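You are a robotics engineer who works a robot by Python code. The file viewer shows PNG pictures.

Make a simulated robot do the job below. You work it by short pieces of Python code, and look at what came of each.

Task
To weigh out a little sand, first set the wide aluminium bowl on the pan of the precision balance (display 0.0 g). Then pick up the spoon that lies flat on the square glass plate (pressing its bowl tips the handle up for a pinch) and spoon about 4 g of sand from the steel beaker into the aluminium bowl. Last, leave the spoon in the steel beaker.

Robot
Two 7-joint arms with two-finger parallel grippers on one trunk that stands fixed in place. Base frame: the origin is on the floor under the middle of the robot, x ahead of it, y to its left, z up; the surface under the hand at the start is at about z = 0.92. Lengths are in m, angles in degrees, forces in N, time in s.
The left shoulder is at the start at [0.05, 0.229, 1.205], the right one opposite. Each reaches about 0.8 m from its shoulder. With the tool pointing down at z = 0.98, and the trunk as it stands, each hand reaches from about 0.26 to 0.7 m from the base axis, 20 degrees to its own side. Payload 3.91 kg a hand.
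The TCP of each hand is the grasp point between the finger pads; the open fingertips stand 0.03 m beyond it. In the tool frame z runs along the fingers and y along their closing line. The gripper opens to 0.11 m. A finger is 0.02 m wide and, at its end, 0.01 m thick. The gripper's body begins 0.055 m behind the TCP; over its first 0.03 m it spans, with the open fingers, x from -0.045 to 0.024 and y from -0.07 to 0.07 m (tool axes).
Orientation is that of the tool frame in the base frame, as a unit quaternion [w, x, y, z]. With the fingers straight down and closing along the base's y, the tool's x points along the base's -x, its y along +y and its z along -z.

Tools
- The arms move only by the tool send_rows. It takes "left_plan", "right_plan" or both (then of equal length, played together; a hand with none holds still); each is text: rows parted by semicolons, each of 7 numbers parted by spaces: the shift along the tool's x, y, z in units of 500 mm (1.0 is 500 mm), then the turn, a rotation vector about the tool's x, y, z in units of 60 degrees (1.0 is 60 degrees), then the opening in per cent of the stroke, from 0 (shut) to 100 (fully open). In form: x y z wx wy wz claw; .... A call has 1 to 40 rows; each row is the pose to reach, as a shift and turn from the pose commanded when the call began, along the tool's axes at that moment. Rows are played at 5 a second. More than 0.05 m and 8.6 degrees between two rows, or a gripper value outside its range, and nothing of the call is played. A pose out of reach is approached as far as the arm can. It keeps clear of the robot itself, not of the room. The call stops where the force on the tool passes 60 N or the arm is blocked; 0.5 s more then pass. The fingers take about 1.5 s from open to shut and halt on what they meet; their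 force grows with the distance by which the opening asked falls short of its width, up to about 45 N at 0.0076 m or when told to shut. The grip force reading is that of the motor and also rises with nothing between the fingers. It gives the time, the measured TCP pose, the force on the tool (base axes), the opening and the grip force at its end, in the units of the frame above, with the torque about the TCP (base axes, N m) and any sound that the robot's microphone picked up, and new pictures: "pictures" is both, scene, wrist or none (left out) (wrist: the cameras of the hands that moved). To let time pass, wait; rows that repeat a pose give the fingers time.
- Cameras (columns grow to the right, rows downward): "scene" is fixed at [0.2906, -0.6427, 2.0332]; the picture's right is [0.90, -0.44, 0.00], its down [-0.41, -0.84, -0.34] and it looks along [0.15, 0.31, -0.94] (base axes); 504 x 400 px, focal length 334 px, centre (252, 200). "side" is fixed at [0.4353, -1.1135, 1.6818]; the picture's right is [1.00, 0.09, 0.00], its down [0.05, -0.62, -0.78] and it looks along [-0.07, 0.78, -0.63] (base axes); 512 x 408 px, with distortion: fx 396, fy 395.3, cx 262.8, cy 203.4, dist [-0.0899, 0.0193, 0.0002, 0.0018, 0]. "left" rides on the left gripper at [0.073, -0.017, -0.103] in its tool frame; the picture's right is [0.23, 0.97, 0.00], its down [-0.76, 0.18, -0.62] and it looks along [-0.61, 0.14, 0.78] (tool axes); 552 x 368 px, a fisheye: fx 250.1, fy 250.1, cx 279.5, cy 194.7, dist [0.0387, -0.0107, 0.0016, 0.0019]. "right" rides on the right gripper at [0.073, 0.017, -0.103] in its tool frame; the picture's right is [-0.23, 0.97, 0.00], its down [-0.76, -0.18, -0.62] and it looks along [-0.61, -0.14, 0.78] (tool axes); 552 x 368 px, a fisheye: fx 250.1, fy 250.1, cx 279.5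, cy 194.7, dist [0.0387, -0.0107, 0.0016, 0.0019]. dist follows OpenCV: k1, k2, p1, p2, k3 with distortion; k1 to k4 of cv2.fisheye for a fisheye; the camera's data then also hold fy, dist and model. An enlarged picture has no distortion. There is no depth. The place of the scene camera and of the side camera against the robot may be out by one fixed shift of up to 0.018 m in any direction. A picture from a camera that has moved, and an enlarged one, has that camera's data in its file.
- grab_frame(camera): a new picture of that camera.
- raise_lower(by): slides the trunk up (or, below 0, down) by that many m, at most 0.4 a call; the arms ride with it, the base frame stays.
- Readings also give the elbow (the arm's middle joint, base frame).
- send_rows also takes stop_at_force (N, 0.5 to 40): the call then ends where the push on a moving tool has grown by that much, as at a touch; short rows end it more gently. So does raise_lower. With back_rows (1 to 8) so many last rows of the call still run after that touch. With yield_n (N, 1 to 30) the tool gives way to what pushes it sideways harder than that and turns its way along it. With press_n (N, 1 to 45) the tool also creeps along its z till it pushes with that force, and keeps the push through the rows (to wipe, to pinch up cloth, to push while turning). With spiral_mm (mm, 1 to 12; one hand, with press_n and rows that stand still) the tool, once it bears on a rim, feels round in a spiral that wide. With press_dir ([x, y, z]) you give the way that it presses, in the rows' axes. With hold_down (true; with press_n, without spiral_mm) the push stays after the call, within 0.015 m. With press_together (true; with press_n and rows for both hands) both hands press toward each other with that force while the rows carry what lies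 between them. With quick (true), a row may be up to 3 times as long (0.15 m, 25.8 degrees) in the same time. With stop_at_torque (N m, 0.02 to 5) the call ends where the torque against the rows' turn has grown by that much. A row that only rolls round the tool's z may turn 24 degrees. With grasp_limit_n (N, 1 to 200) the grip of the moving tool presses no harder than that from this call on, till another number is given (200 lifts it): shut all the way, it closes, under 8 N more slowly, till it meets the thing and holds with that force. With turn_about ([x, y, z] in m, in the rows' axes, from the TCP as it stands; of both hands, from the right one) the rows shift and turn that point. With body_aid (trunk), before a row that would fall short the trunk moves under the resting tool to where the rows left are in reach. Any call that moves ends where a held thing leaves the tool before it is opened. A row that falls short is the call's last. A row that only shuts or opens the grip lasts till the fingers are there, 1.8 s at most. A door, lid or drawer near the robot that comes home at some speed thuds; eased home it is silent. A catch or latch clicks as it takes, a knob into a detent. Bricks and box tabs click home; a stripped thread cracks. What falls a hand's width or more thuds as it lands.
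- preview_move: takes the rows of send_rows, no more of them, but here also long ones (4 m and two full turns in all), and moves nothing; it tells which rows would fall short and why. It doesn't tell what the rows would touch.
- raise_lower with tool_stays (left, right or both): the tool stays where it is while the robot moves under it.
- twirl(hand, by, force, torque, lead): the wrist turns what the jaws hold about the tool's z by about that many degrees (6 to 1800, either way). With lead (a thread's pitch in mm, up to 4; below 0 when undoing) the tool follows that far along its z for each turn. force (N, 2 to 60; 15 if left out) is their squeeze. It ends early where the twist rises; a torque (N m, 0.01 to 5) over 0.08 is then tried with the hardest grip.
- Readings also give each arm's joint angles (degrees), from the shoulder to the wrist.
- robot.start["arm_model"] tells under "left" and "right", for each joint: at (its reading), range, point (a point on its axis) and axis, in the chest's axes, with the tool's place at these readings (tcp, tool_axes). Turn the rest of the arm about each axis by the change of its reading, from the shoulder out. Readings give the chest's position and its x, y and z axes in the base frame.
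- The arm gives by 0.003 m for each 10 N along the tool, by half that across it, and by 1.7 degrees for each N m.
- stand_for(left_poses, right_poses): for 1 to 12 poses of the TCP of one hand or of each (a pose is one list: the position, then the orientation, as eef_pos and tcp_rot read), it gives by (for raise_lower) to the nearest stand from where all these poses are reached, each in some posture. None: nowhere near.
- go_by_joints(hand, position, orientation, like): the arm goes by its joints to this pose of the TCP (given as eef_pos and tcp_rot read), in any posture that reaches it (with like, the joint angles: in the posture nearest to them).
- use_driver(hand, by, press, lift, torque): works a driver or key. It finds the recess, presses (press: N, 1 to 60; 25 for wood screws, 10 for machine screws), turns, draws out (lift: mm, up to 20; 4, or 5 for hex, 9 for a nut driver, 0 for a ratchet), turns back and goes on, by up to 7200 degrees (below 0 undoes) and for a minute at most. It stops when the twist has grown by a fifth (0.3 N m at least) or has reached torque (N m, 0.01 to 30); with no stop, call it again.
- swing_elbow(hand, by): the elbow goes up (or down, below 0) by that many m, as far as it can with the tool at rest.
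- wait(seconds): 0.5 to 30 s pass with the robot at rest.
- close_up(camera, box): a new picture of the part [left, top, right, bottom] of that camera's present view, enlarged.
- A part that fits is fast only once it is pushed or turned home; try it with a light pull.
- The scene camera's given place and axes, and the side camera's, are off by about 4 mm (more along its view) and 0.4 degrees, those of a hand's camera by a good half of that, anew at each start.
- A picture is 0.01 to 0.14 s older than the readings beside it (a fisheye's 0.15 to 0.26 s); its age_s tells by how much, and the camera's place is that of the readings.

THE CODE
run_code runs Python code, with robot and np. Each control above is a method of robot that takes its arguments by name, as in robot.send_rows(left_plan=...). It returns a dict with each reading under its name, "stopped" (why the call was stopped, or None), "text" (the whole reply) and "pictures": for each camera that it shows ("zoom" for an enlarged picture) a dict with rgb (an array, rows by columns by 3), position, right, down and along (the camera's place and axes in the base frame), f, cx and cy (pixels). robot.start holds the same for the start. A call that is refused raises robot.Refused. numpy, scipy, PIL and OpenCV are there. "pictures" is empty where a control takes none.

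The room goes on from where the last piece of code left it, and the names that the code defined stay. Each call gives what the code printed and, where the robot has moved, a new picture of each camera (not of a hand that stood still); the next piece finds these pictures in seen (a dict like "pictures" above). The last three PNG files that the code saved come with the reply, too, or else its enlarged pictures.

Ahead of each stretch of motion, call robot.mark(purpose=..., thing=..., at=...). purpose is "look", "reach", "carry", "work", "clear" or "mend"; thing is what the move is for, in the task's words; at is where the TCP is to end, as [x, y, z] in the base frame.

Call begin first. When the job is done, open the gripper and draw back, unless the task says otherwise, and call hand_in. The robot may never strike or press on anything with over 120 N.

Request:
begin()

```text
The code runs in /workdir/runs/start0.
t: 0.0
left_eef_pos: [0.347, -0.0555, 1.2834]
left_tcp_rot: [0.0, 0.0, 1.0, 0.0]
left_force: [0.5, -0.6, 0.0]
left_ft_torque: [-0.01, -0.02, -0.01]
left_width: 0.1102
left_grip_force: 0.1
left_joint angles: [130.4, 4.1, -88.0, 80.5, -50.5, 100.3, -99.2]
left_elbow: [0.2864, 0.2312, 1.4054]
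right_eef_pos: [0.2311, -0.3468, 1.3232]
right_tcp_rot: [0.0, 0.0, 1.0, 0.0]
right_force: [0.0, 0.0, -0.3]
right_ft_torque: [0.02, 0.0, 0.03]
right_width: 0.11
right_grip_force: 0.1
right_joint angles: [23.0, 125.3, 20.3, 111.4, -38.2, 112.9, -148.2]
right_elbow: [-0.006, -0.4781, 1.3819]
trunk travel left (down, up): [-0.425, 0.078]
chest position: [-0.0003, -0.0002, 1.2053]
chest axes: [[1.0, 0.0, 0.0], [0.0, 1.0, 0.0], [0.0, 0.0, 1.0]]
at 0 s; pictures: scene, right, left, side
```

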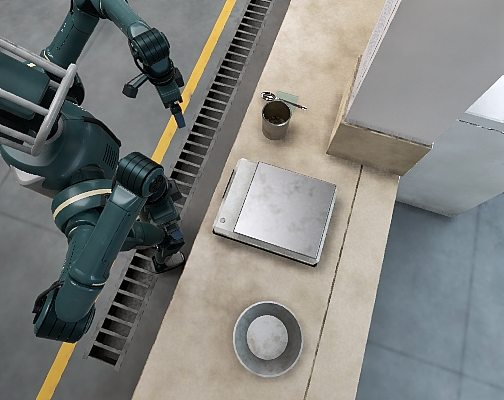

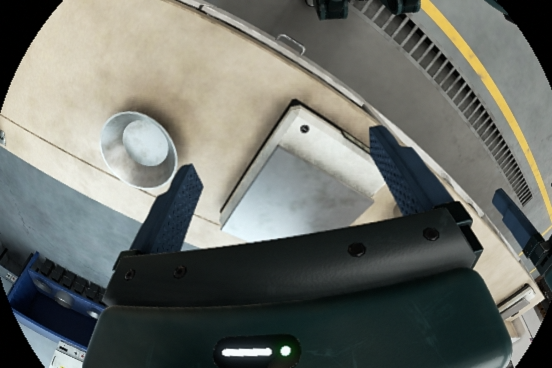

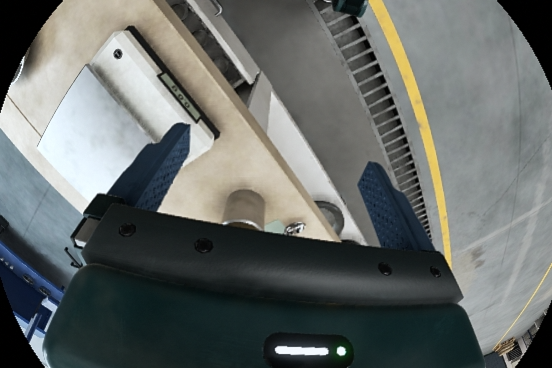

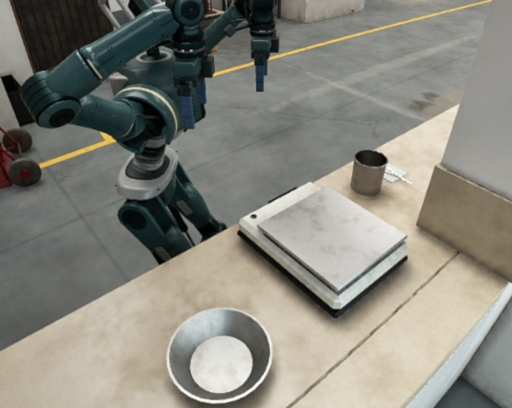

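```python
from PIL import Image
import json
print(robot.start.keys())
print(json.dumps(robot.start['arm_model'],default=lambda o:np.round(o,4).tolist()))
for k,v in robot.start['pictures'].items():
    print(k,{a:b for a,b in v.items() if a!='rgb'})
z1=robot.close_up(camera='scene',box=[245,75,325,145])
z2=robot.close_up(camera='side',box=[340,135,425,205])
z3=robot.close_up(camera='left',box=[210,175,320,250])
for z in (z1,z2,z3):
    print({a:b for a,b in z['pictures']['zoom'].items() if a!='rgb'}, z['pictures']['zoom']['rgb'].shape)
print(z1['text'])
```

```text
dict_keys(['stopped', 'text', 't', 'left_eef_pos', 'left_tcp_rot', 'left_force', 'left_ft_torque', 'left_width', 'left_grip_force', 'left_joint angles', 'left_elbow', 'right_eef_pos', 'right_tcp_rot', 'right_force', 'right_ft_torque', 'right_width', 'right_grip_force', 'right_joint angles', 'right_elbow', 'trunk travel left (down, up)', 'chest position', 'chest axes', 'pictures', 'arm_model'])
{"left": {"at": [130.41, 4.13, -87.99, 80.47, -50.52, 100.31, -99.18], "range": [[-66.0, 170.0], [-23.0, 147.0], [-147.0, 147.0], [2.0, 144.0], [-164.0, 164.0], [-115.0, 115.0], [-172.0, 172.0]], "point": [[0.05, 0.1646, 0.0], [0.05, 0.229, 0.0], [0.1206, 0.2357, 0.0601], [0.2861, 0.2314, 0.2019], [0.316, 0.1429, 0.2317], [0.3481, -0.0552, 0.2683], [0.3481, -0.0552, 0.2133]], "axis": [[0.0, -1.0, 0.0], [-0.6483, 0.0, 0.7614], [-0.7594, -0.0721, -0.6466], [0.6498, -0.035, -0.7593], [-0.1573, 0.9711, -0.1794], [0.9871, 0.1599, 0.0001], [-0.0002, 0.0004, 1.0]], "slides": [false, false, false, false, false, false, false], "tcp": [0.3482, -0.0553, 0.0783], "tool_axes": [[-1.0, -0.0004, -0.0002], [-0.0004, 1.0, -0.0004], [0.0002, -0.0004, -1.0]]}, "right": {"at": [23.02, 125.29, 20.31, 111.42, -38.16, 112.94, -148.25], "range":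 [[-66.0, 170.0], [-23.0, 147.0], [-147.0, 147.0], [2.0, 144.0], [-164.0, 164.0], [-115.0, 115.0], [-172.0, 172.0]], "point": [[0.05, -0.1646, 0.0], [0.05, -0.229, 0.0], [0.029, -0.3049, 0.0494], [-0.005, -0.478, 0.1774], [0.0715, -0.4452, 0.2293], [0.2312, -0.3463, 0.3089], [0.2312, -0.3463, 0.2539]], "axis": [[0.0, -1.0, 0.0], [-0.9204, 0.0, -0.391], [-0.2259, -0.8162, 0.5317], [-0.6188, 0.5418, 0.5688], [0.7829, 0.4848, 0.39], [-0.5264, 0.8502, -0.0001], [0.0003, 0.0, -1.0]], "slides": [false, false, false, false, false, false, false], "tcp": [0.2312, -0.3463, 0.1189], "tool_axes": [[-1.0, -0.0002, -0.0003], [-0.0002, 1.0, 0.0], [0.0003, 0.0, -1.0]]}}
scene {'position': array([ 0.2906, -0.6427,  2.0332]), 'right': array([ 0.8983, -0.4393,  0.    ]), 'down': array([-0.4126, -0.8437, -0.3435]), 'along': array([ 0.1509,  0.3086, -0.9391]), 'f': 334.3, 'cx': 252.0, 'cy': 200.0, 'age_s': 0.132}
right {'position': array([ 0.1565, -0.3301,  1.4261]), 'right': array([0.2272, 0.9739, 0.    ]), 'down': array([ 0.7619, -0.1777,  0.6228]), 'along': array([ 0.6066, -0.1415, -0.7824]), 'f': 250.1, 'cx': 279.5, 'cy': 194.7, 'fy': 250.1, 'dist': array([ 0.0387, -0.0107,  0.0016,  0.0019]), 'model': 'fisheye', 'age_s': 0.215}
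left {'position': array([ 0.2747, -0.0726,  1.3861]), 'right': array([-2.270e-01,  9.738e-01, -2.000e-04]), 'down': array([0.7613, 0.1777, 0.6236]), 'along': array([ 0.6074,  0.1413, -0.7818]), 'f': 250.1, 'cx': 279.5, 'cy': 194.7, 'fy': 250.1, 'dist': array([ 0.0387, -0.0107,  0.0016,  0.0019]), 'model': 'fisheye', 'age_s': 0.177}
side {'position': array([ 0.4353, -1.1135,  1.6818]), 'right': array([0.9964, 0.0853, 0.    ]), 'down': array([ 0.0535, -0.625 , -0.7788]), 'along': array([-0.0664,  0.776 , -0.6273]), 'f': 396.0, 'cx': 262.8, 'cy': 203.4, 'fy': 395.3, 'dist': array([-0.0899,  0.0193,  0.0002,  0.0018,  0.    ]), 'model': 'radial', 'age_s': 0.106}
{'position': array([ 0.2906, -0.6427,  2.0332]), 'right': array([ 0.8983, -0.4393,  0.    ]), 'down': array([-0.4126, -0.8437, -0.3435]), 'along': array([ 0.1509,  0.3086, -0.9391]), 'f': 1910.1, 'cx': 63.4, 'cy': 714.3, 'age_s': 0.132} (400, 504, 3)
{'position': array([ 0.4353, -1.1135,  1.6818]), 'right': array([0.9964, 0.0853, 0.    ]), 'down': array([ 0.0535, -0.625 , -0.7788]), 'along': array([-0.0664,  0.776 , -0.6273]), 'f': 2276.2, 'cx': -439.9, 'cy': 400.4, 'age_s': 0.106} (410, 512, 3)
{'position': array([ 0.2747, -0.0726,  1.3861]), 'right': array([-2.270e-01,  9.738e-01, -2.000e-04]), 'down': array([0.7613, 0.1777, 0.6236]), 'along': array([ 0.6074,  0.1413, -0.7818]), 'f': 1214.7, 'cx': 350.4, 'cy': 185.2, 'age_s': 0.177} (552, 552, 3)
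5.71 times; it has an f, cx and cy of its own
at 0 s; pictures: 002_zoom.png, 003_zoom.png, 004_zoom.png
```

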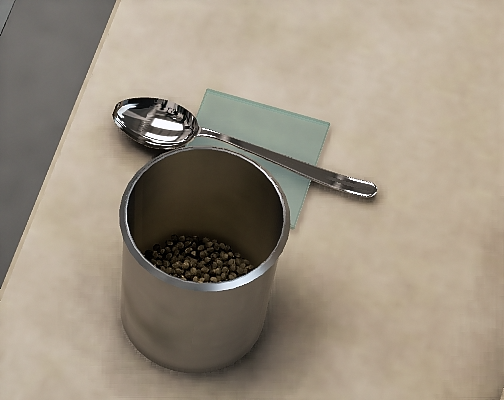

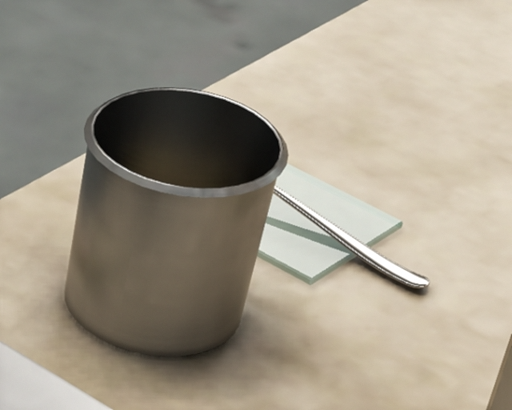

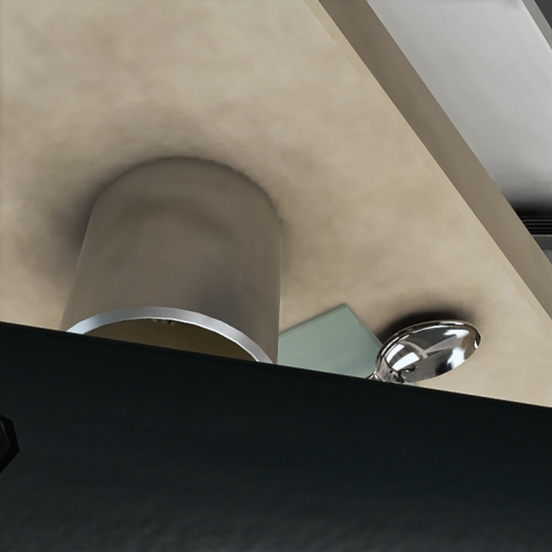

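```python
import cv2
from scipy.spatial.transform import Rotation as Ro
from scipy.optimize import least_squares
np.set_printoptions(precision=4,suppress=True,linewidth=160)
def ray(c,u,v):
    x=(u-c['cx'])/c['f']; y=(v-c['cy'])/c.get('fy',c['f'])
    m=c.get('model')
    if m=='fisheye':
        x,y=cv2.fisheye.undistortPoints(np.array([[[x,y]]],float),np.eye(3),np.array(c['dist'],float))[0,0]
    elif m=='radial':
        x,y=cv2.undistortPoints(np.array([[[x,y]]],float),np.eye(3),np.array(c['dist'],float))[0,0]
    d=np.array(c['right'])*x+np.array(c['down'])*y+np.array(c['along'])
    return np.array(c['position'],float),d/np.linalg.norm(d)
def proj(c,P):
    P=np.atleast_2d(P)-c['position']
    X=P@c['right'];Y=P@c['down'];Z=P@c['along']
    m=c.get('model')
    if m=='fisheye':
        r=np.hypot(X,Y);t=np.arctan2(r,Z);k=c['dist']
        td=t*(1+k[0]*t**2+k[1]*t**4+k[2]*t**6+k[3]*t**8)
        x=X/r*td;y=Y/r*td
    else:
        x=X/Z;y=Y/Z
        if m=='radial':
            k=c['dist'];r2=x*x+y*y;s=1+k[0]*r2+k[1]*r2**2+k[4]*r2**3
            x,y=x*s+2*k[2]*x*y+k[3]*(r2+2*x*x),y*s+k[2]*(r2+2*y*y)+2*k[3]*x*y
    return np.stack([x*c['f']+c['cx'],y*c.get('fy',c['f'])+c['cy']],1)
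def onz(c,u,v,z):
    o,d=ray(c,u,v); return o+d*(z-o[2])/d[2]
def tri(*obs):
    A=np.zeros((3,3));b=np.zeros(3);L=[]
    for c,u,v in obs:
        o,d=ray(c,u,v);M=np.eye(3)-np.outer(d,d);A+=M;b+=M@o;L.append((o,M))
    p=np.linalg.solve(A,b)
    return p,[round(float(np.linalg.norm(M@(p-o))),4) for o,M in L]
def zoom(cam,box):
    return robot.close_up(camera=cam,box=list(box))['pictures']['zoom']
S1=z1['pictures']['zoom'];D1=z2['pictures']['zoom'];L1=z3['pictures']['zoom']
S2=zoom('scene',[220,290,320,385]); D2=zoom('side',[155,295,285,408]); R2=zoom('right',[90,100,190,200])
print(tri((S1,330,122),(D1,403,222)), tri((S1,296,225),(D1,312,277)), tri((S1,377,191),(D1,429,284)))
```

```text
(array([0.8344, 0.0389, 0.919 ]), [0.0025, 0.0025]) (array([ 0.7702, -0.0276,  0.9229]), [0.002, 0.002]) (array([ 0.8351, -0.0268,  0.9212]), [0.0028, 0.0028])
at 0 s; pictures: 005_zoom.png, 006_zoom.png, 007_zoom.png
```

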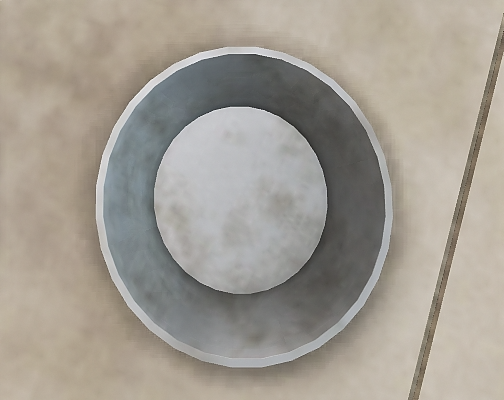

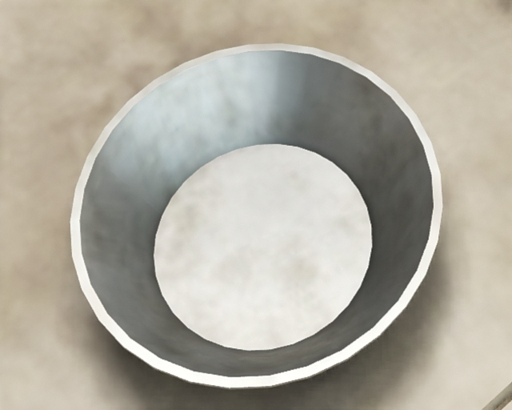

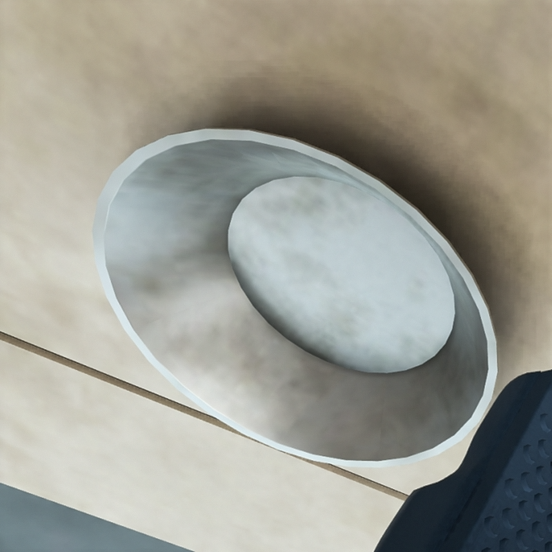

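```python
S3=zoom('scene',[200,150,350,275]); D3=zoom('side',[230,170,415,325]); L3=zoom('left',[145,60,215,130])
```

```text
at 0 s; pictures: 008_zoom.png, 009_zoom.png, 010_zoom.png
```

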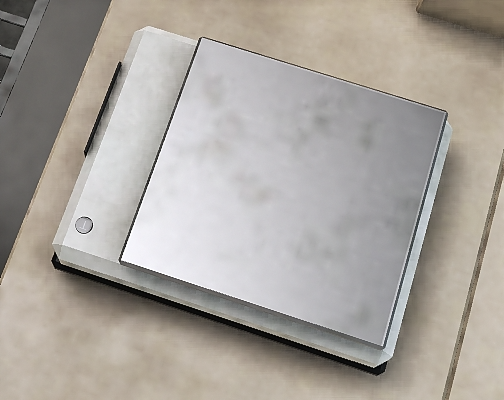

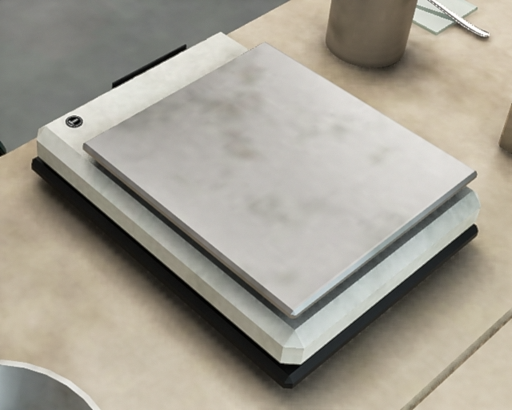

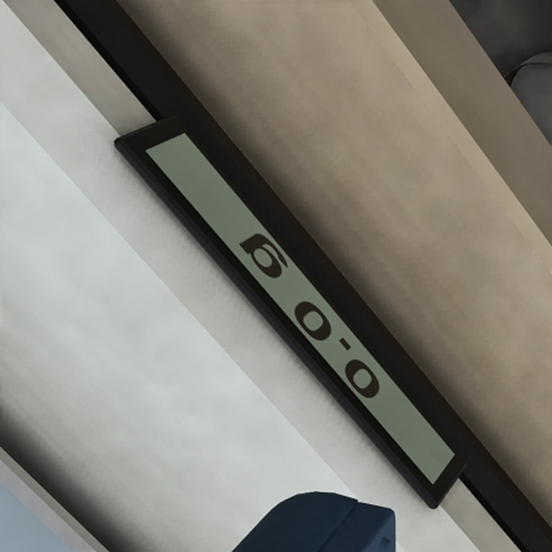

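```python
P0=robot.start['pictures']
print('pan')
for a,b in [((201,38),(264,42)),((447,112),(477,173)),((386,346),(294,311)),((120,261),(83,144))]:
    print(tri((S3,*a),(D3,*b)))
print('tare',tri((S3,84,225),(D3,74,121)), tri((P0['left'],118,54),(P0['right'],304,129)),tri((S3,84,225),(D3,74,121),(P0['left'],118,54),(P0['right'],304,129)))
def fitcircle(obs,x0):
    def f(x):
        r=[]
        for c,pts in obs:
            for u,v in pts:
                p=onz(c,u,v,x[2]); r.append(np.hypot(p[0]-x[0],p[1]-x[1])-x[3])
        return r
    s=least_squares(f,x0); return s.x,np.abs(s.fun).max()
rimS=[(240,47),(96,205),(245,367),(393,210),(140,91),(347,91),(141,321),(351,322)]
rimD=[(270,43),(70,230),(245,388),(442,200),(135,96),(395,93),(108,338),(385,331)]
rimR=[(215,128),(93,230),(365,467),(497,365),(340,160),(160,375),(445,245),(450,446)]
print('rim',fitcircle([(S2,rimS),(D2,rimD)],[.3,-.75,.98,.1]))
print('rim',fitcircle([(S2,rimS),(D2,rimD),(R2,rimR)],[.3,-.75,.98,.1]))
bS=[(240,106),(154,200),(241,294),(327,200)]
bD=[(272,144),(154,252),(252,350),(372,240)]
bR=[(295,176),(228,240),(385,373),(455,315)]
print('bot',fitcircle([(S2,bS),(D2,bD)],[.3,-.75,.92,.05]))
print('bot',fitcircle([(S2,bS),(D2,bD),(R2,bR)],[.3,-.75,.92,.05]))
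kS=[(203,146),(120,215),(207,291),(290,222),(146,165),(265,170),(145,270),(265,270)]
kD=[(170,88),(84,133),(205,197),(288,153),(120,176),(250,110),(260,187),(110,100)]
kL=[(160,306),(70,326),(260,347),(215,319)]
print('beaker rim',fitcircle([(S1,kS),(D1,kD)],[.72,-.06,1.0,.04]))
print('beaker rim',fitcircle([(S1,kS),(D1,kD),(L1,kL)],[.72,-.06,1.0,.04]))
print('beaker bot',fitcircle([(S1,[(195,372),(135,345),(255,345),(122,315)]),(D1,[(66,300),(100,338),(170,355),(225,340)]),(L1,[(180,157),(100,200),(270,200),(130,170),(230,170)])],[.72,-.06,.92,.04]))
for n,uv in dict(tip=(112,112),neck=(200,131),bowlc=(156,122),end=(377,191),g1=(207,89),g2=(330,122),g3=(296,225),side1=(162,98),side2=(150,149)).items():
    print(n,onz(S1,*uv,0.925),onz(S1,*uv,0.935))
print(tri((S1,112,112),(L1,481,333)),tri((S1,200,131),(L1,374,376)))
print('edge',[onz(P0['scene'],*uv,0.92) for uv in [(131,399),(200,228),(292,0)]])
print('column',[onz(P0['scene'],*uv,0.92) for uv in [(327,153),(402,176)]], tri((P0['scene'],342,122),(P0['side'],436,165)))
```

```text
pan
(array([ 0.5376, -0.1951,  1.0157]), [0.0016, 0.0016])
(array([ 0.7303, -0.3809,  1.01  ]), [0.002, 0.002])
(array([ 0.5488, -0.5646,  1.0153]), [0.0001, 0.0001])
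(array([ 0.3571, -0.3777,  1.0157]), [0.0006, 0.0006])
tare (array([ 0.3419, -0.3228,  0.9969]), [0.001, 0.001]) (array([ 0.3514, -0.3285,  0.9915]), [0.0007, 0.0007]) (array([ 0.3452, -0.3255,  1.0004]), [0.0047, 0.0021, 0.0056, 0.0032])
rim (array([ 0.3141, -0.7027,  0.9667,  0.1048]), np.float64(0.0024199956126023797))
rim (array([ 0.316 , -0.7039,  0.9714,  0.1038]), np.float64(0.004593276679147523))
bot (array([ 0.3139, -0.7019,  0.919 ,  0.0639]), np.float64(0.0006415630790836818))
bot (array([ 0.3163, -0.7027,  0.9236,  0.0635]), np.float64(0.0035270187301320033))
beaker rim (array([ 0.677 , -0.0563,  1.0277,  0.053 ]), np.float64(0.0030472785216489884))
beaker rim (array([ 0.6767, -0.061 ,  1.0318,  0.0521]), np.float64(0.004349219906261859))
beaker bot (array([ 0.6771, -0.0613,  0.9255,  0.047 ]), np.float64(0.005714546724112139))
tip [0.6959 0.1089 0.925 ] [0.6923 0.1021 0.935 ]
neck [0.7438 0.0678 0.925 ] [0.7397 0.0614 0.935 ]
bowlc [0.7197 0.0879 0.925 ] [0.7158 0.0813 0.935 ]
end [ 0.8302 -0.0294  0.925 ] [ 0.8253 -0.035   0.935 ]
g1 [0.7645 0.097  0.925 ] [0.7602 0.0903 0.935 ]
g2 [0.8286 0.0347 0.925 ] [0.8238 0.0286 0.935 ]
g3 [ 0.7671 -0.0291  0.925 ] [ 0.7628 -0.0347  0.935 ]
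side1 [0.7327 0.1041 0.925 ] [0.7287 0.0973 0.935 ]
side2 [0.7058 0.0697 0.925 ] [0.702  0.0633 0.935 ]
(array([0.6854, 0.0894, 0.9558]), [0.0012, 0.0012]) (array([0.7304, 0.0467, 0.9559]), [0.0011, 0.0011])
edge [array([-0.1181, -0.6764,  0.92  ]), array([ 0.2637, -0.2904,  0.92  ]), array([1.0573, 0.5118, 0.92  ])]
column [array([ 0.8035, -0.232 ,  0.92  ]), array([ 1.001 , -0.4332,  0.92  ])] (array([ 0.8064, -0.2351,  1.1293]), [0.0011, 0.0011])
at 0 s; pictures: none, as the robot has not moved
```

```python
from PIL import ImageDraw
def q2R(q): return Ro.from_quat([q[1],q[2],q[3],q[0]]).as_matrix()
def R2q(R):
    q=Ro.from_matrix(R).as_quat(); return [float(q[3]),float(q[0]),float(q[1]),float(q[2])]
def draw(c,lines=(),pts=(),name=None,scale=2):
    im=Image.fromarray(c['rgb']); im=im.resize((im.width*scale,im.height*scale),Image.LANCZOS); d=ImageDraw.Draw(im)
    for L in lines:
        uv=proj(c,np.array(L))*scale; d.line([tuple(p) for p in uv],fill=(255,0,0),width=1)
    for p in pts:
        u,v=proj(c,np.array(p))[0]*scale; d.ellipse([u-2,v-2,u+2,v+2],outline=(0,255,0))
    if name: im.save(name)
    return im
def tipboxes(p,R,w):
    out=[]
    for s in(1,-1):
        out.append([p+R@np.array([x,s*(w/2+y),0.03]) for x,y in[(-.01,0),(.01,0),(.01,.01),(-.01,.01),(-.01,0)]])
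    return out
st=robot.start
tb=tipboxes(np.array(st['left_eef_pos']),q2R(st['left_tcp_rot']),0.11)+tipboxes(np.array(st['right_eef_pos']),q2R(st['right_tcp_rot']),0.11)
Za=zoom('side',[228,45,298,105]);Zb=zoom('side',[158,75,228,135]);Zc=zoom('scene',[140,70,215,135])
draw(Za,tb,name='a.png');draw(Zb,tb,name='b.png');draw(Zc,tb,name='c.png')
```

```text
at 0 s; pictures: a.png, b.png, c.png
```

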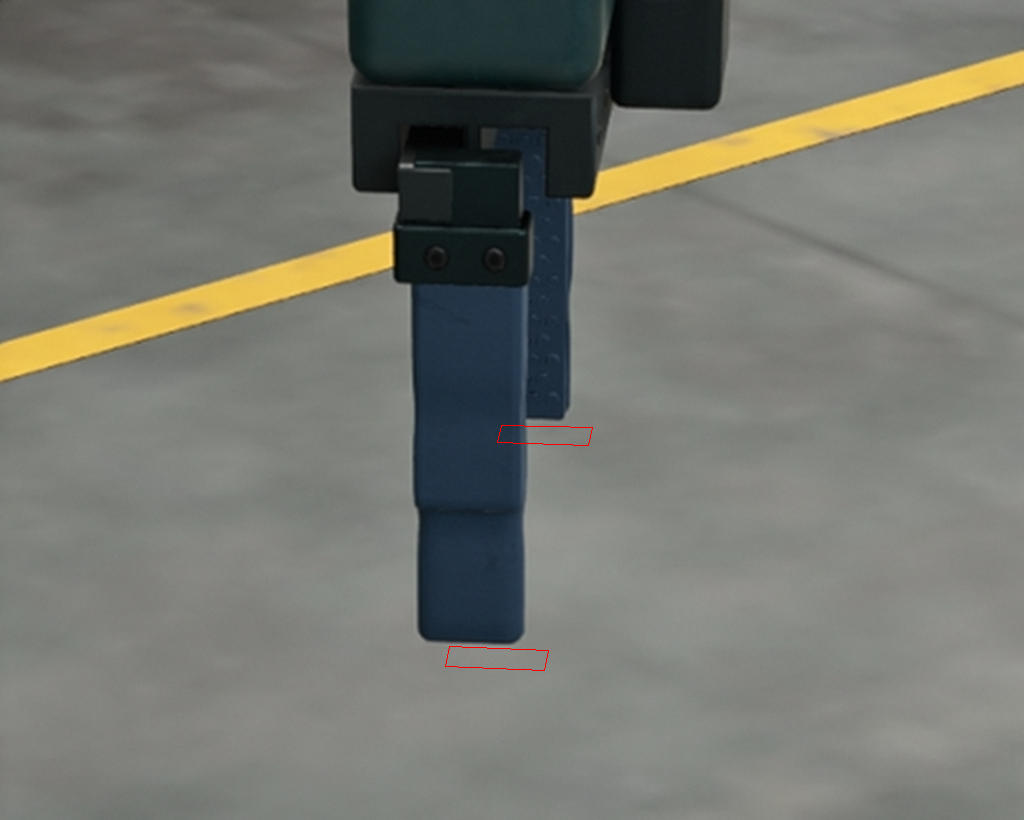

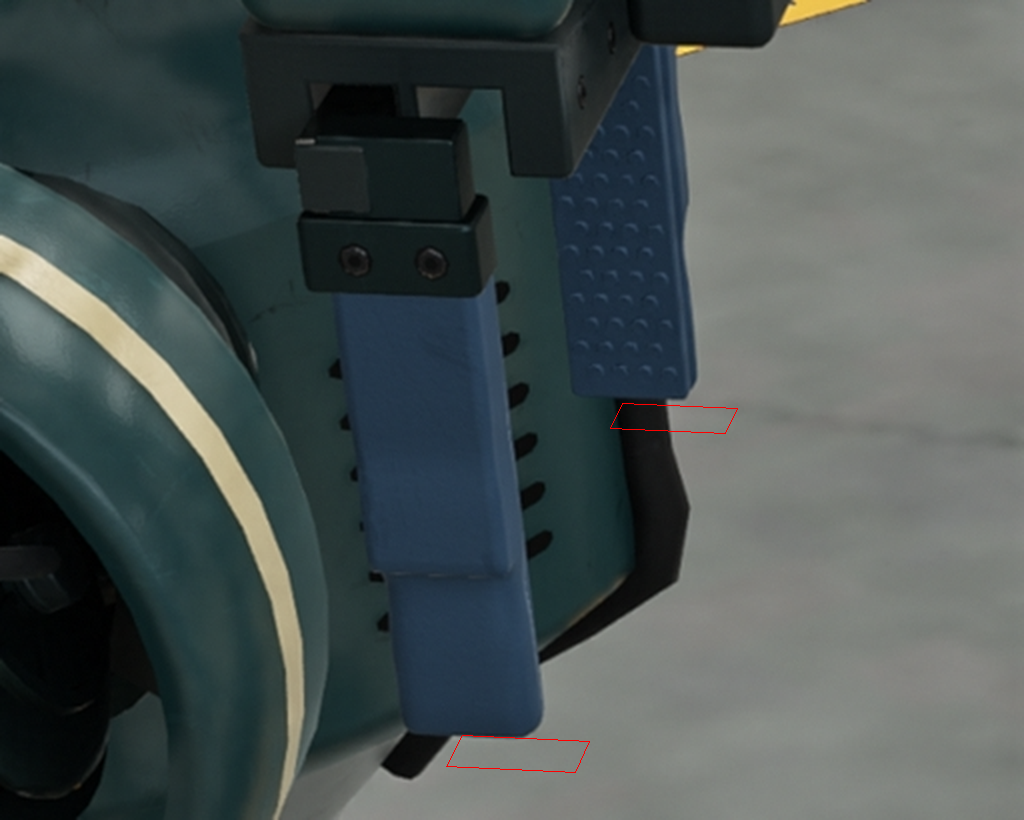

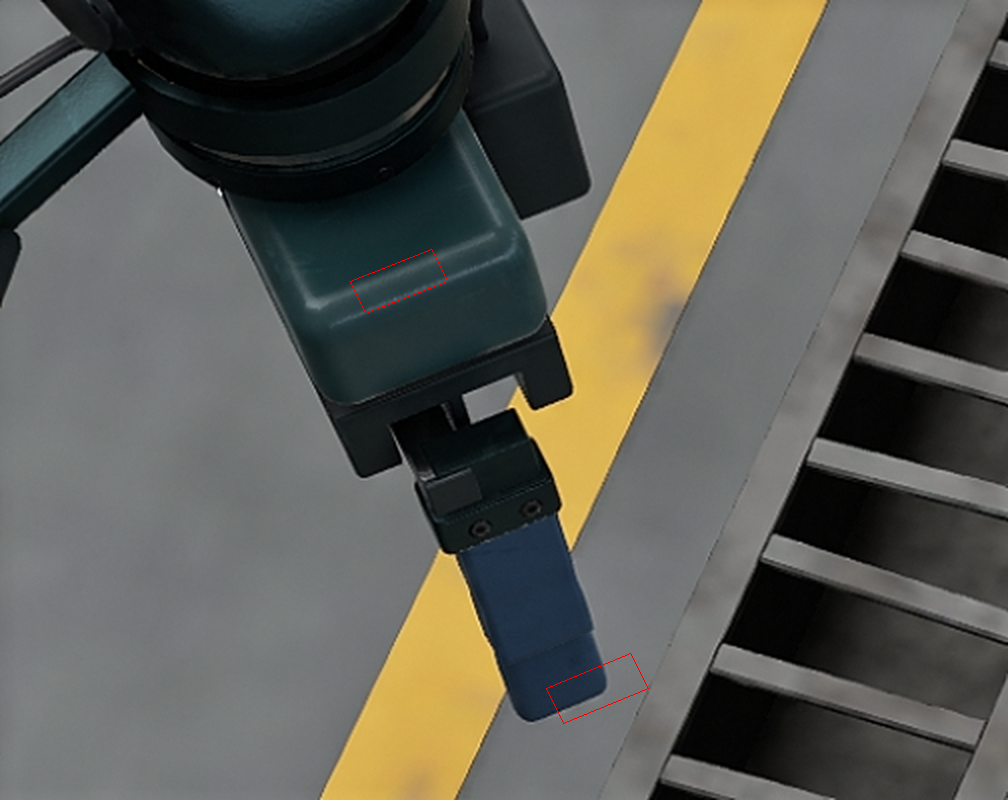

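```python
R4=zoom('right',[210,90,400,245]); L4=zoom('left',[30,20,150,160]); L5=zoom('left',[150,105,400,200])
draw(R4,name='a.png');draw(L4,name='b.png');draw(L5,tb[:2],name='c.png')
```

```text
at 0 s; pictures: a.png, b.png, c.png
```

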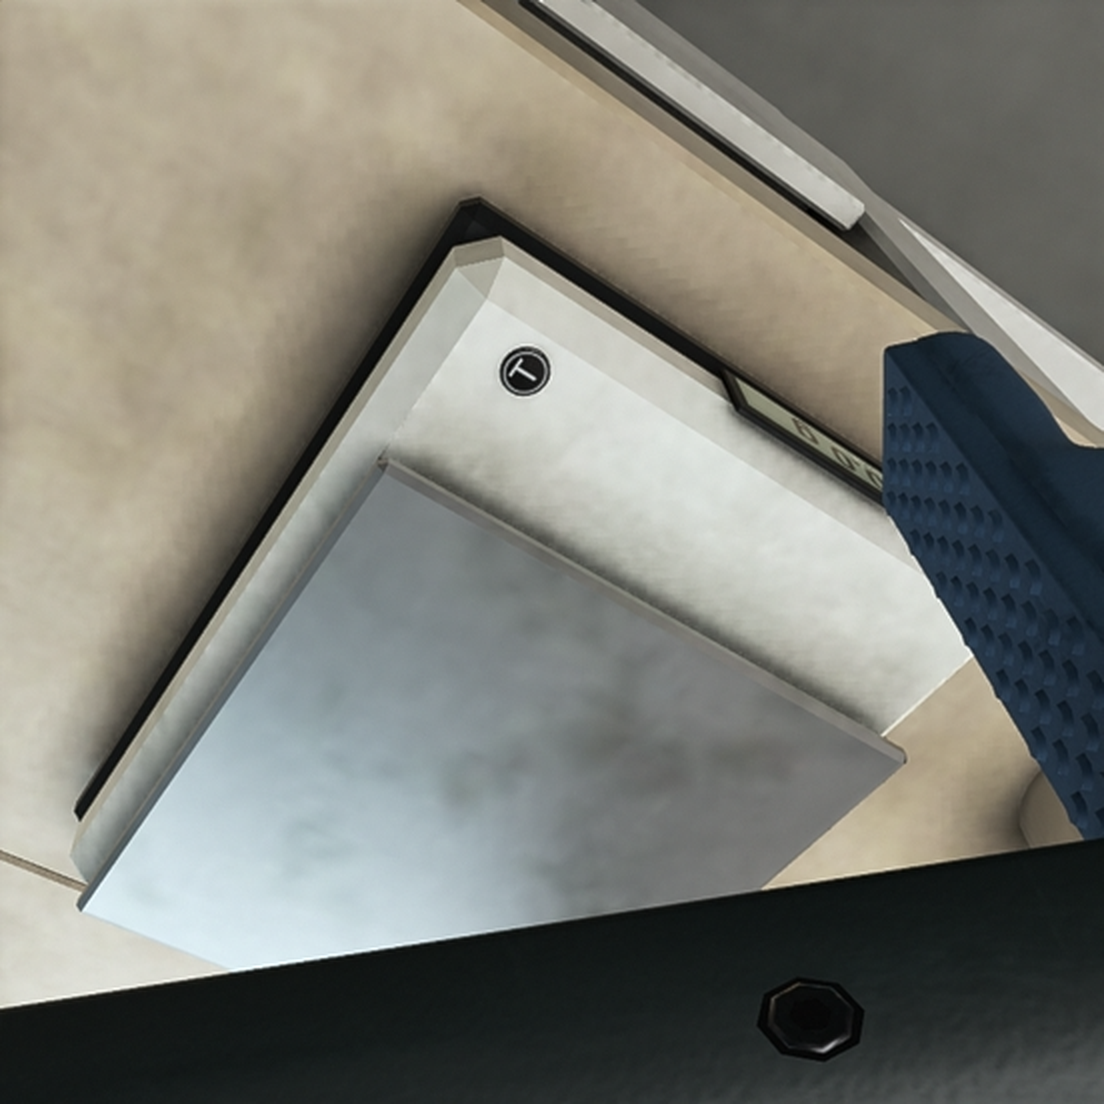

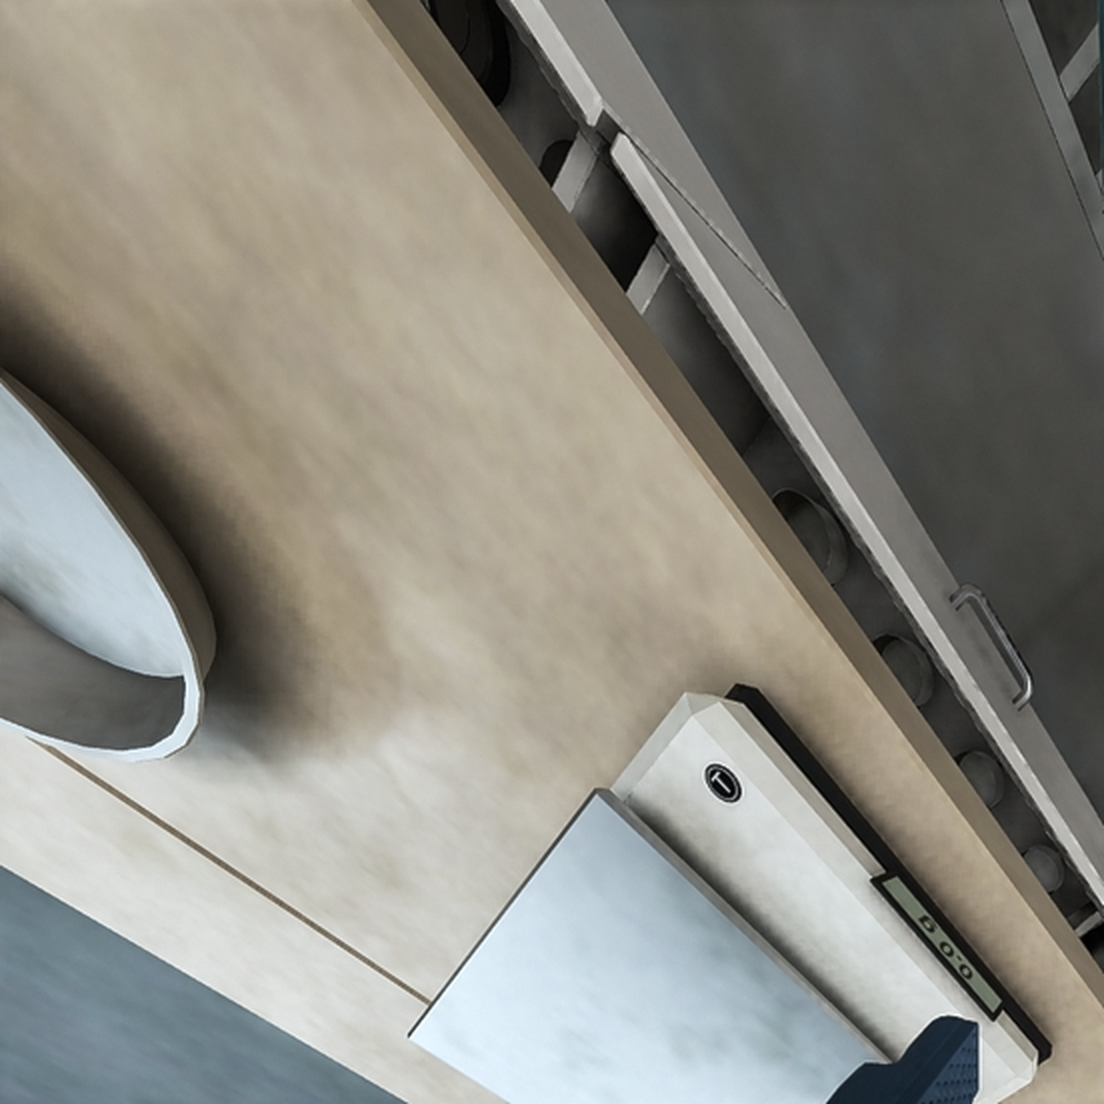

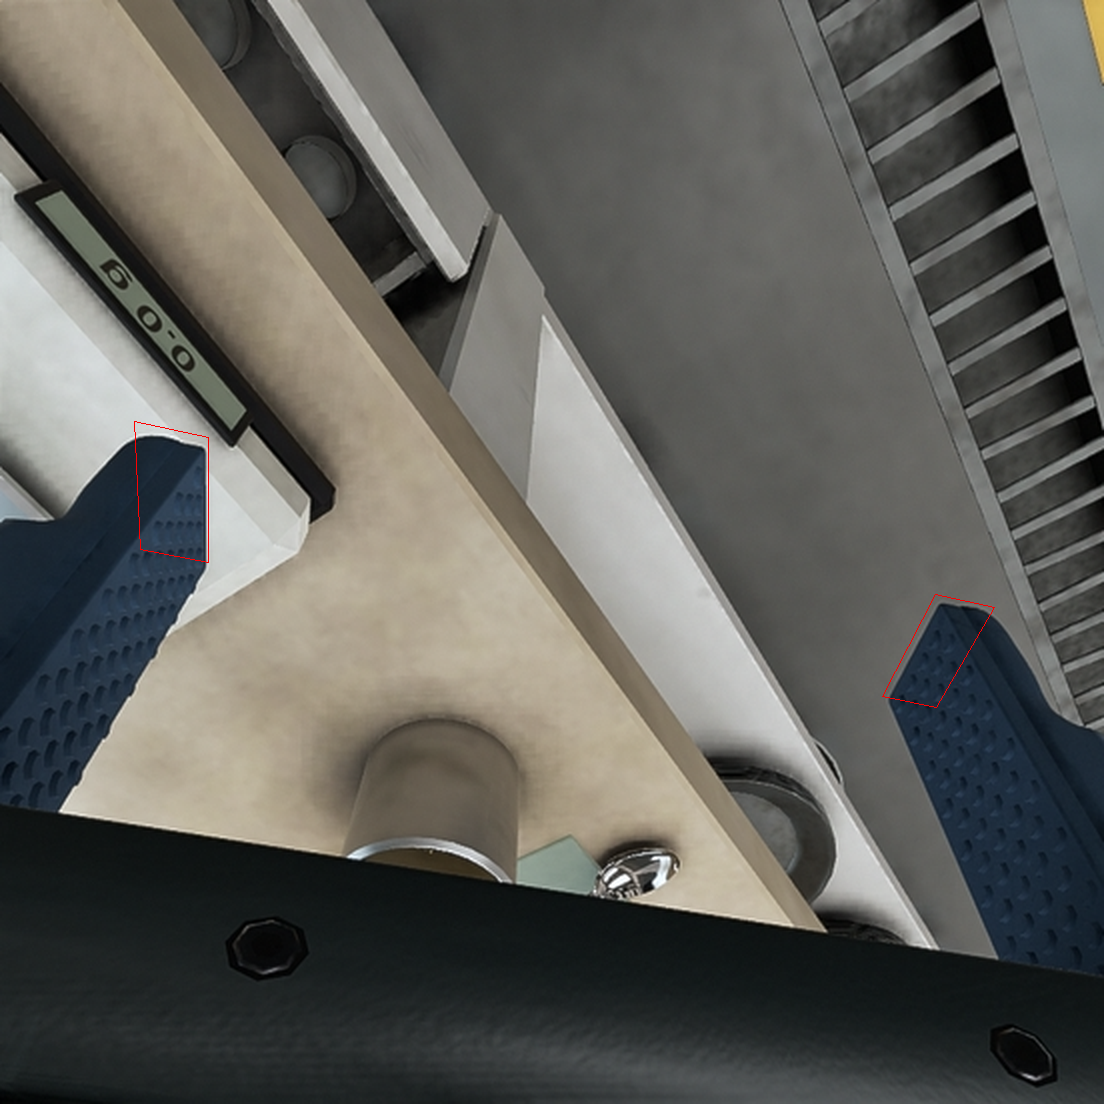

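```python
pl=np.array(st['left_eef_pos']);pr=np.array(st['right_eef_pos'])
known=[('side',Za,(470/2,642/2),pl+[0,-.064,-.03]),('side',Za,(566/2,419/2),pl+[.0095,.055,-.03]),
 ('side',Zb,(470/2,736/2),pr+[0,-.064,-.03]),('side',Zb,(629/2,398/2),pr+[0,.055,-.03]),
 ('scene',Zc,(565/2,709/2),pl+[0,-.064,-.03]),
 ('left',L5,(206/2,505/2),pl+[0,-.055,-.03]),('left',L5,(913/2,652/2),pl+[0,.055,-.03])]
feat={'tare':[('scene',S3,(84,225)),('side',D3,(74,121)),('right',R4,(525/2,371/2)),('left',L4,(723/2,783/2))],
'p1':[('scene',S3,(201,38)),('side',D3,(264,42)),('right',R4,(905/2,763/2))],
'p2':[('scene',S3,(447,112)),('side',D3,(477,173))],
'p3':[('scene',S3,(386,346)),('side',D3,(294,311)),('right',R4,(81/2,909/2)),('left',L4,(409/2,1037/2))],
'p4':[('scene',S3,(120,261)),('side',D3,(83,144)),('right',R4,(383/2,467/2)),('left',L4,(598/2,791/2))],
'g2':[('scene',S1,(330,122)),('side',D1,(403,222))],'g3':[('scene',S1,(296,225)),('side',D1,(312,277))],'end':[('scene',S1,(377,191)),('side',D1,(429,284))]}
names=['scene','side','left','right']
def corr(c,dp,dr):
    c=dict(c);R=Ro.from_rotvec(dr).as_matrix()
    c['position']=c['position']+dp
    for k in('right','down','along'): c[k]=R@c[k]
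    return c
def unpack(x):
    d={}
    for i,n in enumerate(names): d[n]=(x[3+6*i:6+6*i]+(x[:3] if i<2 else 0),x[6+6*i:9+6*i])
    return d
def res(x):
    d=unpack(x);r=list(x[:3]/0.01)
    for i in range(4):
        r+=list(x[3+6*i:6+6*i]/(0.003 if i<2 else 0.0015))+list(x[6+6*i:9+6*i]/np.radians(0.25 if i<2 else 0.15))
    def e(n,c,uv,P,s):
        o,dd=ray(corr(c,*d[n]),*uv); return list(np.cross(P-o,dd)/s)
    for n,c,uv,P in known: r+=e(n,c,uv,P,0.0007)
    for j,(k,ob) in enumerate(feat.items()):
        for n,c,uv in ob: r+=e(n,c,uv,x[27+3*j:30+3*j],0.001)
    X=x[27:51].reshape(-1,3)
    r+=list((X[2:5,2]-X[1,2])/0.0005)+[(X[5,2]-X[6,2])/0.0005]
    for j,obs in enumerate(circ):
        y=x[51+4*j:55+4*j]
        for n,c,pts in obs:
            cc=corr(c,*d[n])
            for u,v in pts:
                p=onz(cc,u,v,y[2]); r.append((np.hypot(p[0]-y[0],p[1]-y[1])-y[3])/0.0015)
    return r
circ=[[('scene',S2,rimS),('side',D2,rimD),('right',R2,rimR),('left',L4,[(102,345),(70,381),(85,375)])],[('scene',S2,bS),('side',D2,bD),('right',R2,bR)],[('scene',S1,kS),('side',D1,kD),('left',L1,kL)]]
x0=np.r_[np.zeros(27),np.concatenate([tri(*[(c,*uv) for n,c,uv in ob])[0] for ob in feat.values()]),[.315,-.7,.97,.104],[.315,-.7,.92,.064],[.68,-.06,1.03,.052]]
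s=least_squares(res,x0);CC=unpack(s.x)
for n in names: print(n,CC[n][0],np.degrees(CC[n][1]))
print(dict(zip(feat,s.x[27:51].reshape(-1,3))));print(s.x[51:].reshape(-1,4)); print(np.abs(s.fun).max())
cS=lambda c:corr(c,*CC['scene']);cD=lambda c:corr(c,*CC['side'])
L1c=corr(L1,*CC['left'])
print('tip/neck',tri((cS(S1),112,112),(L1c,481,333)),tri((cS(S1),200,131),(L1c,374,376)))
print('g4',onz(L1c,346,303,0.922),'g1',onz(cS(S1),207,89,.922))
print('beaker bot',fitcircle([(cS(S1),[(195,372),(135,345),(255,345),(122,315)]),(cD(D1),[(66,300),(100,338),(170,355),(225,340)]),(L1c,[(180,157),(100,200),(270,200),(130,170),(230,170)])],[.72,-.06,.92,.04]))
S5=zoom('scene',[258,82,312,118]);D5=zoom('side',[380,158,418,190]);L6=zoom('left',[275,212,312,242])
draw(S5,name='a.png');draw(D5,name='b.png');draw(L6,name='c.png')
```

```text
scene [ 0.0048  0.0031 -0.0025] [-0.2192 -0.1079 -0.2733]
side [ 0.0039  0.0056 -0.0067] [-0.0263 -0.2095  0.0544]
left [-0.     -0.0001 -0.0007] [ 0.0077  0.0885 -0.0025]
right [0.0001 0.0009 0.0001] [-0.0186 -0.0516  0.1345]
{'tare': array([ 0.3494, -0.3254,  0.9968]), 'p1': array([ 0.544 , -0.1995,  1.0163]), 'p2': array([ 0.7327, -0.3868,  1.0162]), 'p3': array([ 0.5533, -0.5664,  1.0163]), 'p4': array([ 0.3645, -0.38  ,  1.0162]), 'g2': array([0.8361, 0.0272, 0.9264]), 'g3': array([ 0.7741, -0.0352,  0.9265]), 'end': array([ 0.8374, -0.0364,  0.9271])}
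[[ 0.3213 -0.7037  0.9697  0.1036]
 [ 0.3213 -0.7028  0.9228  0.0633]
 [ 0.6821 -0.062   1.0285  0.0526]]
1.7702266193720673
tip/neck (array([0.7007, 0.0956, 0.9376]), [0.0013, 0.0013]) (array([0.7452, 0.0508, 0.94  ]), [0.0013, 0.0013])
g4 [0.7115 0.0268 0.922 ] g1 [0.7743 0.0926 0.922 ]
beaker bot (array([ 0.6826, -0.0614,  0.9221,  0.0476]), np.float64(0.0010014449339330739))
at 0 s; pictures: a.png, b.png, c.png
```

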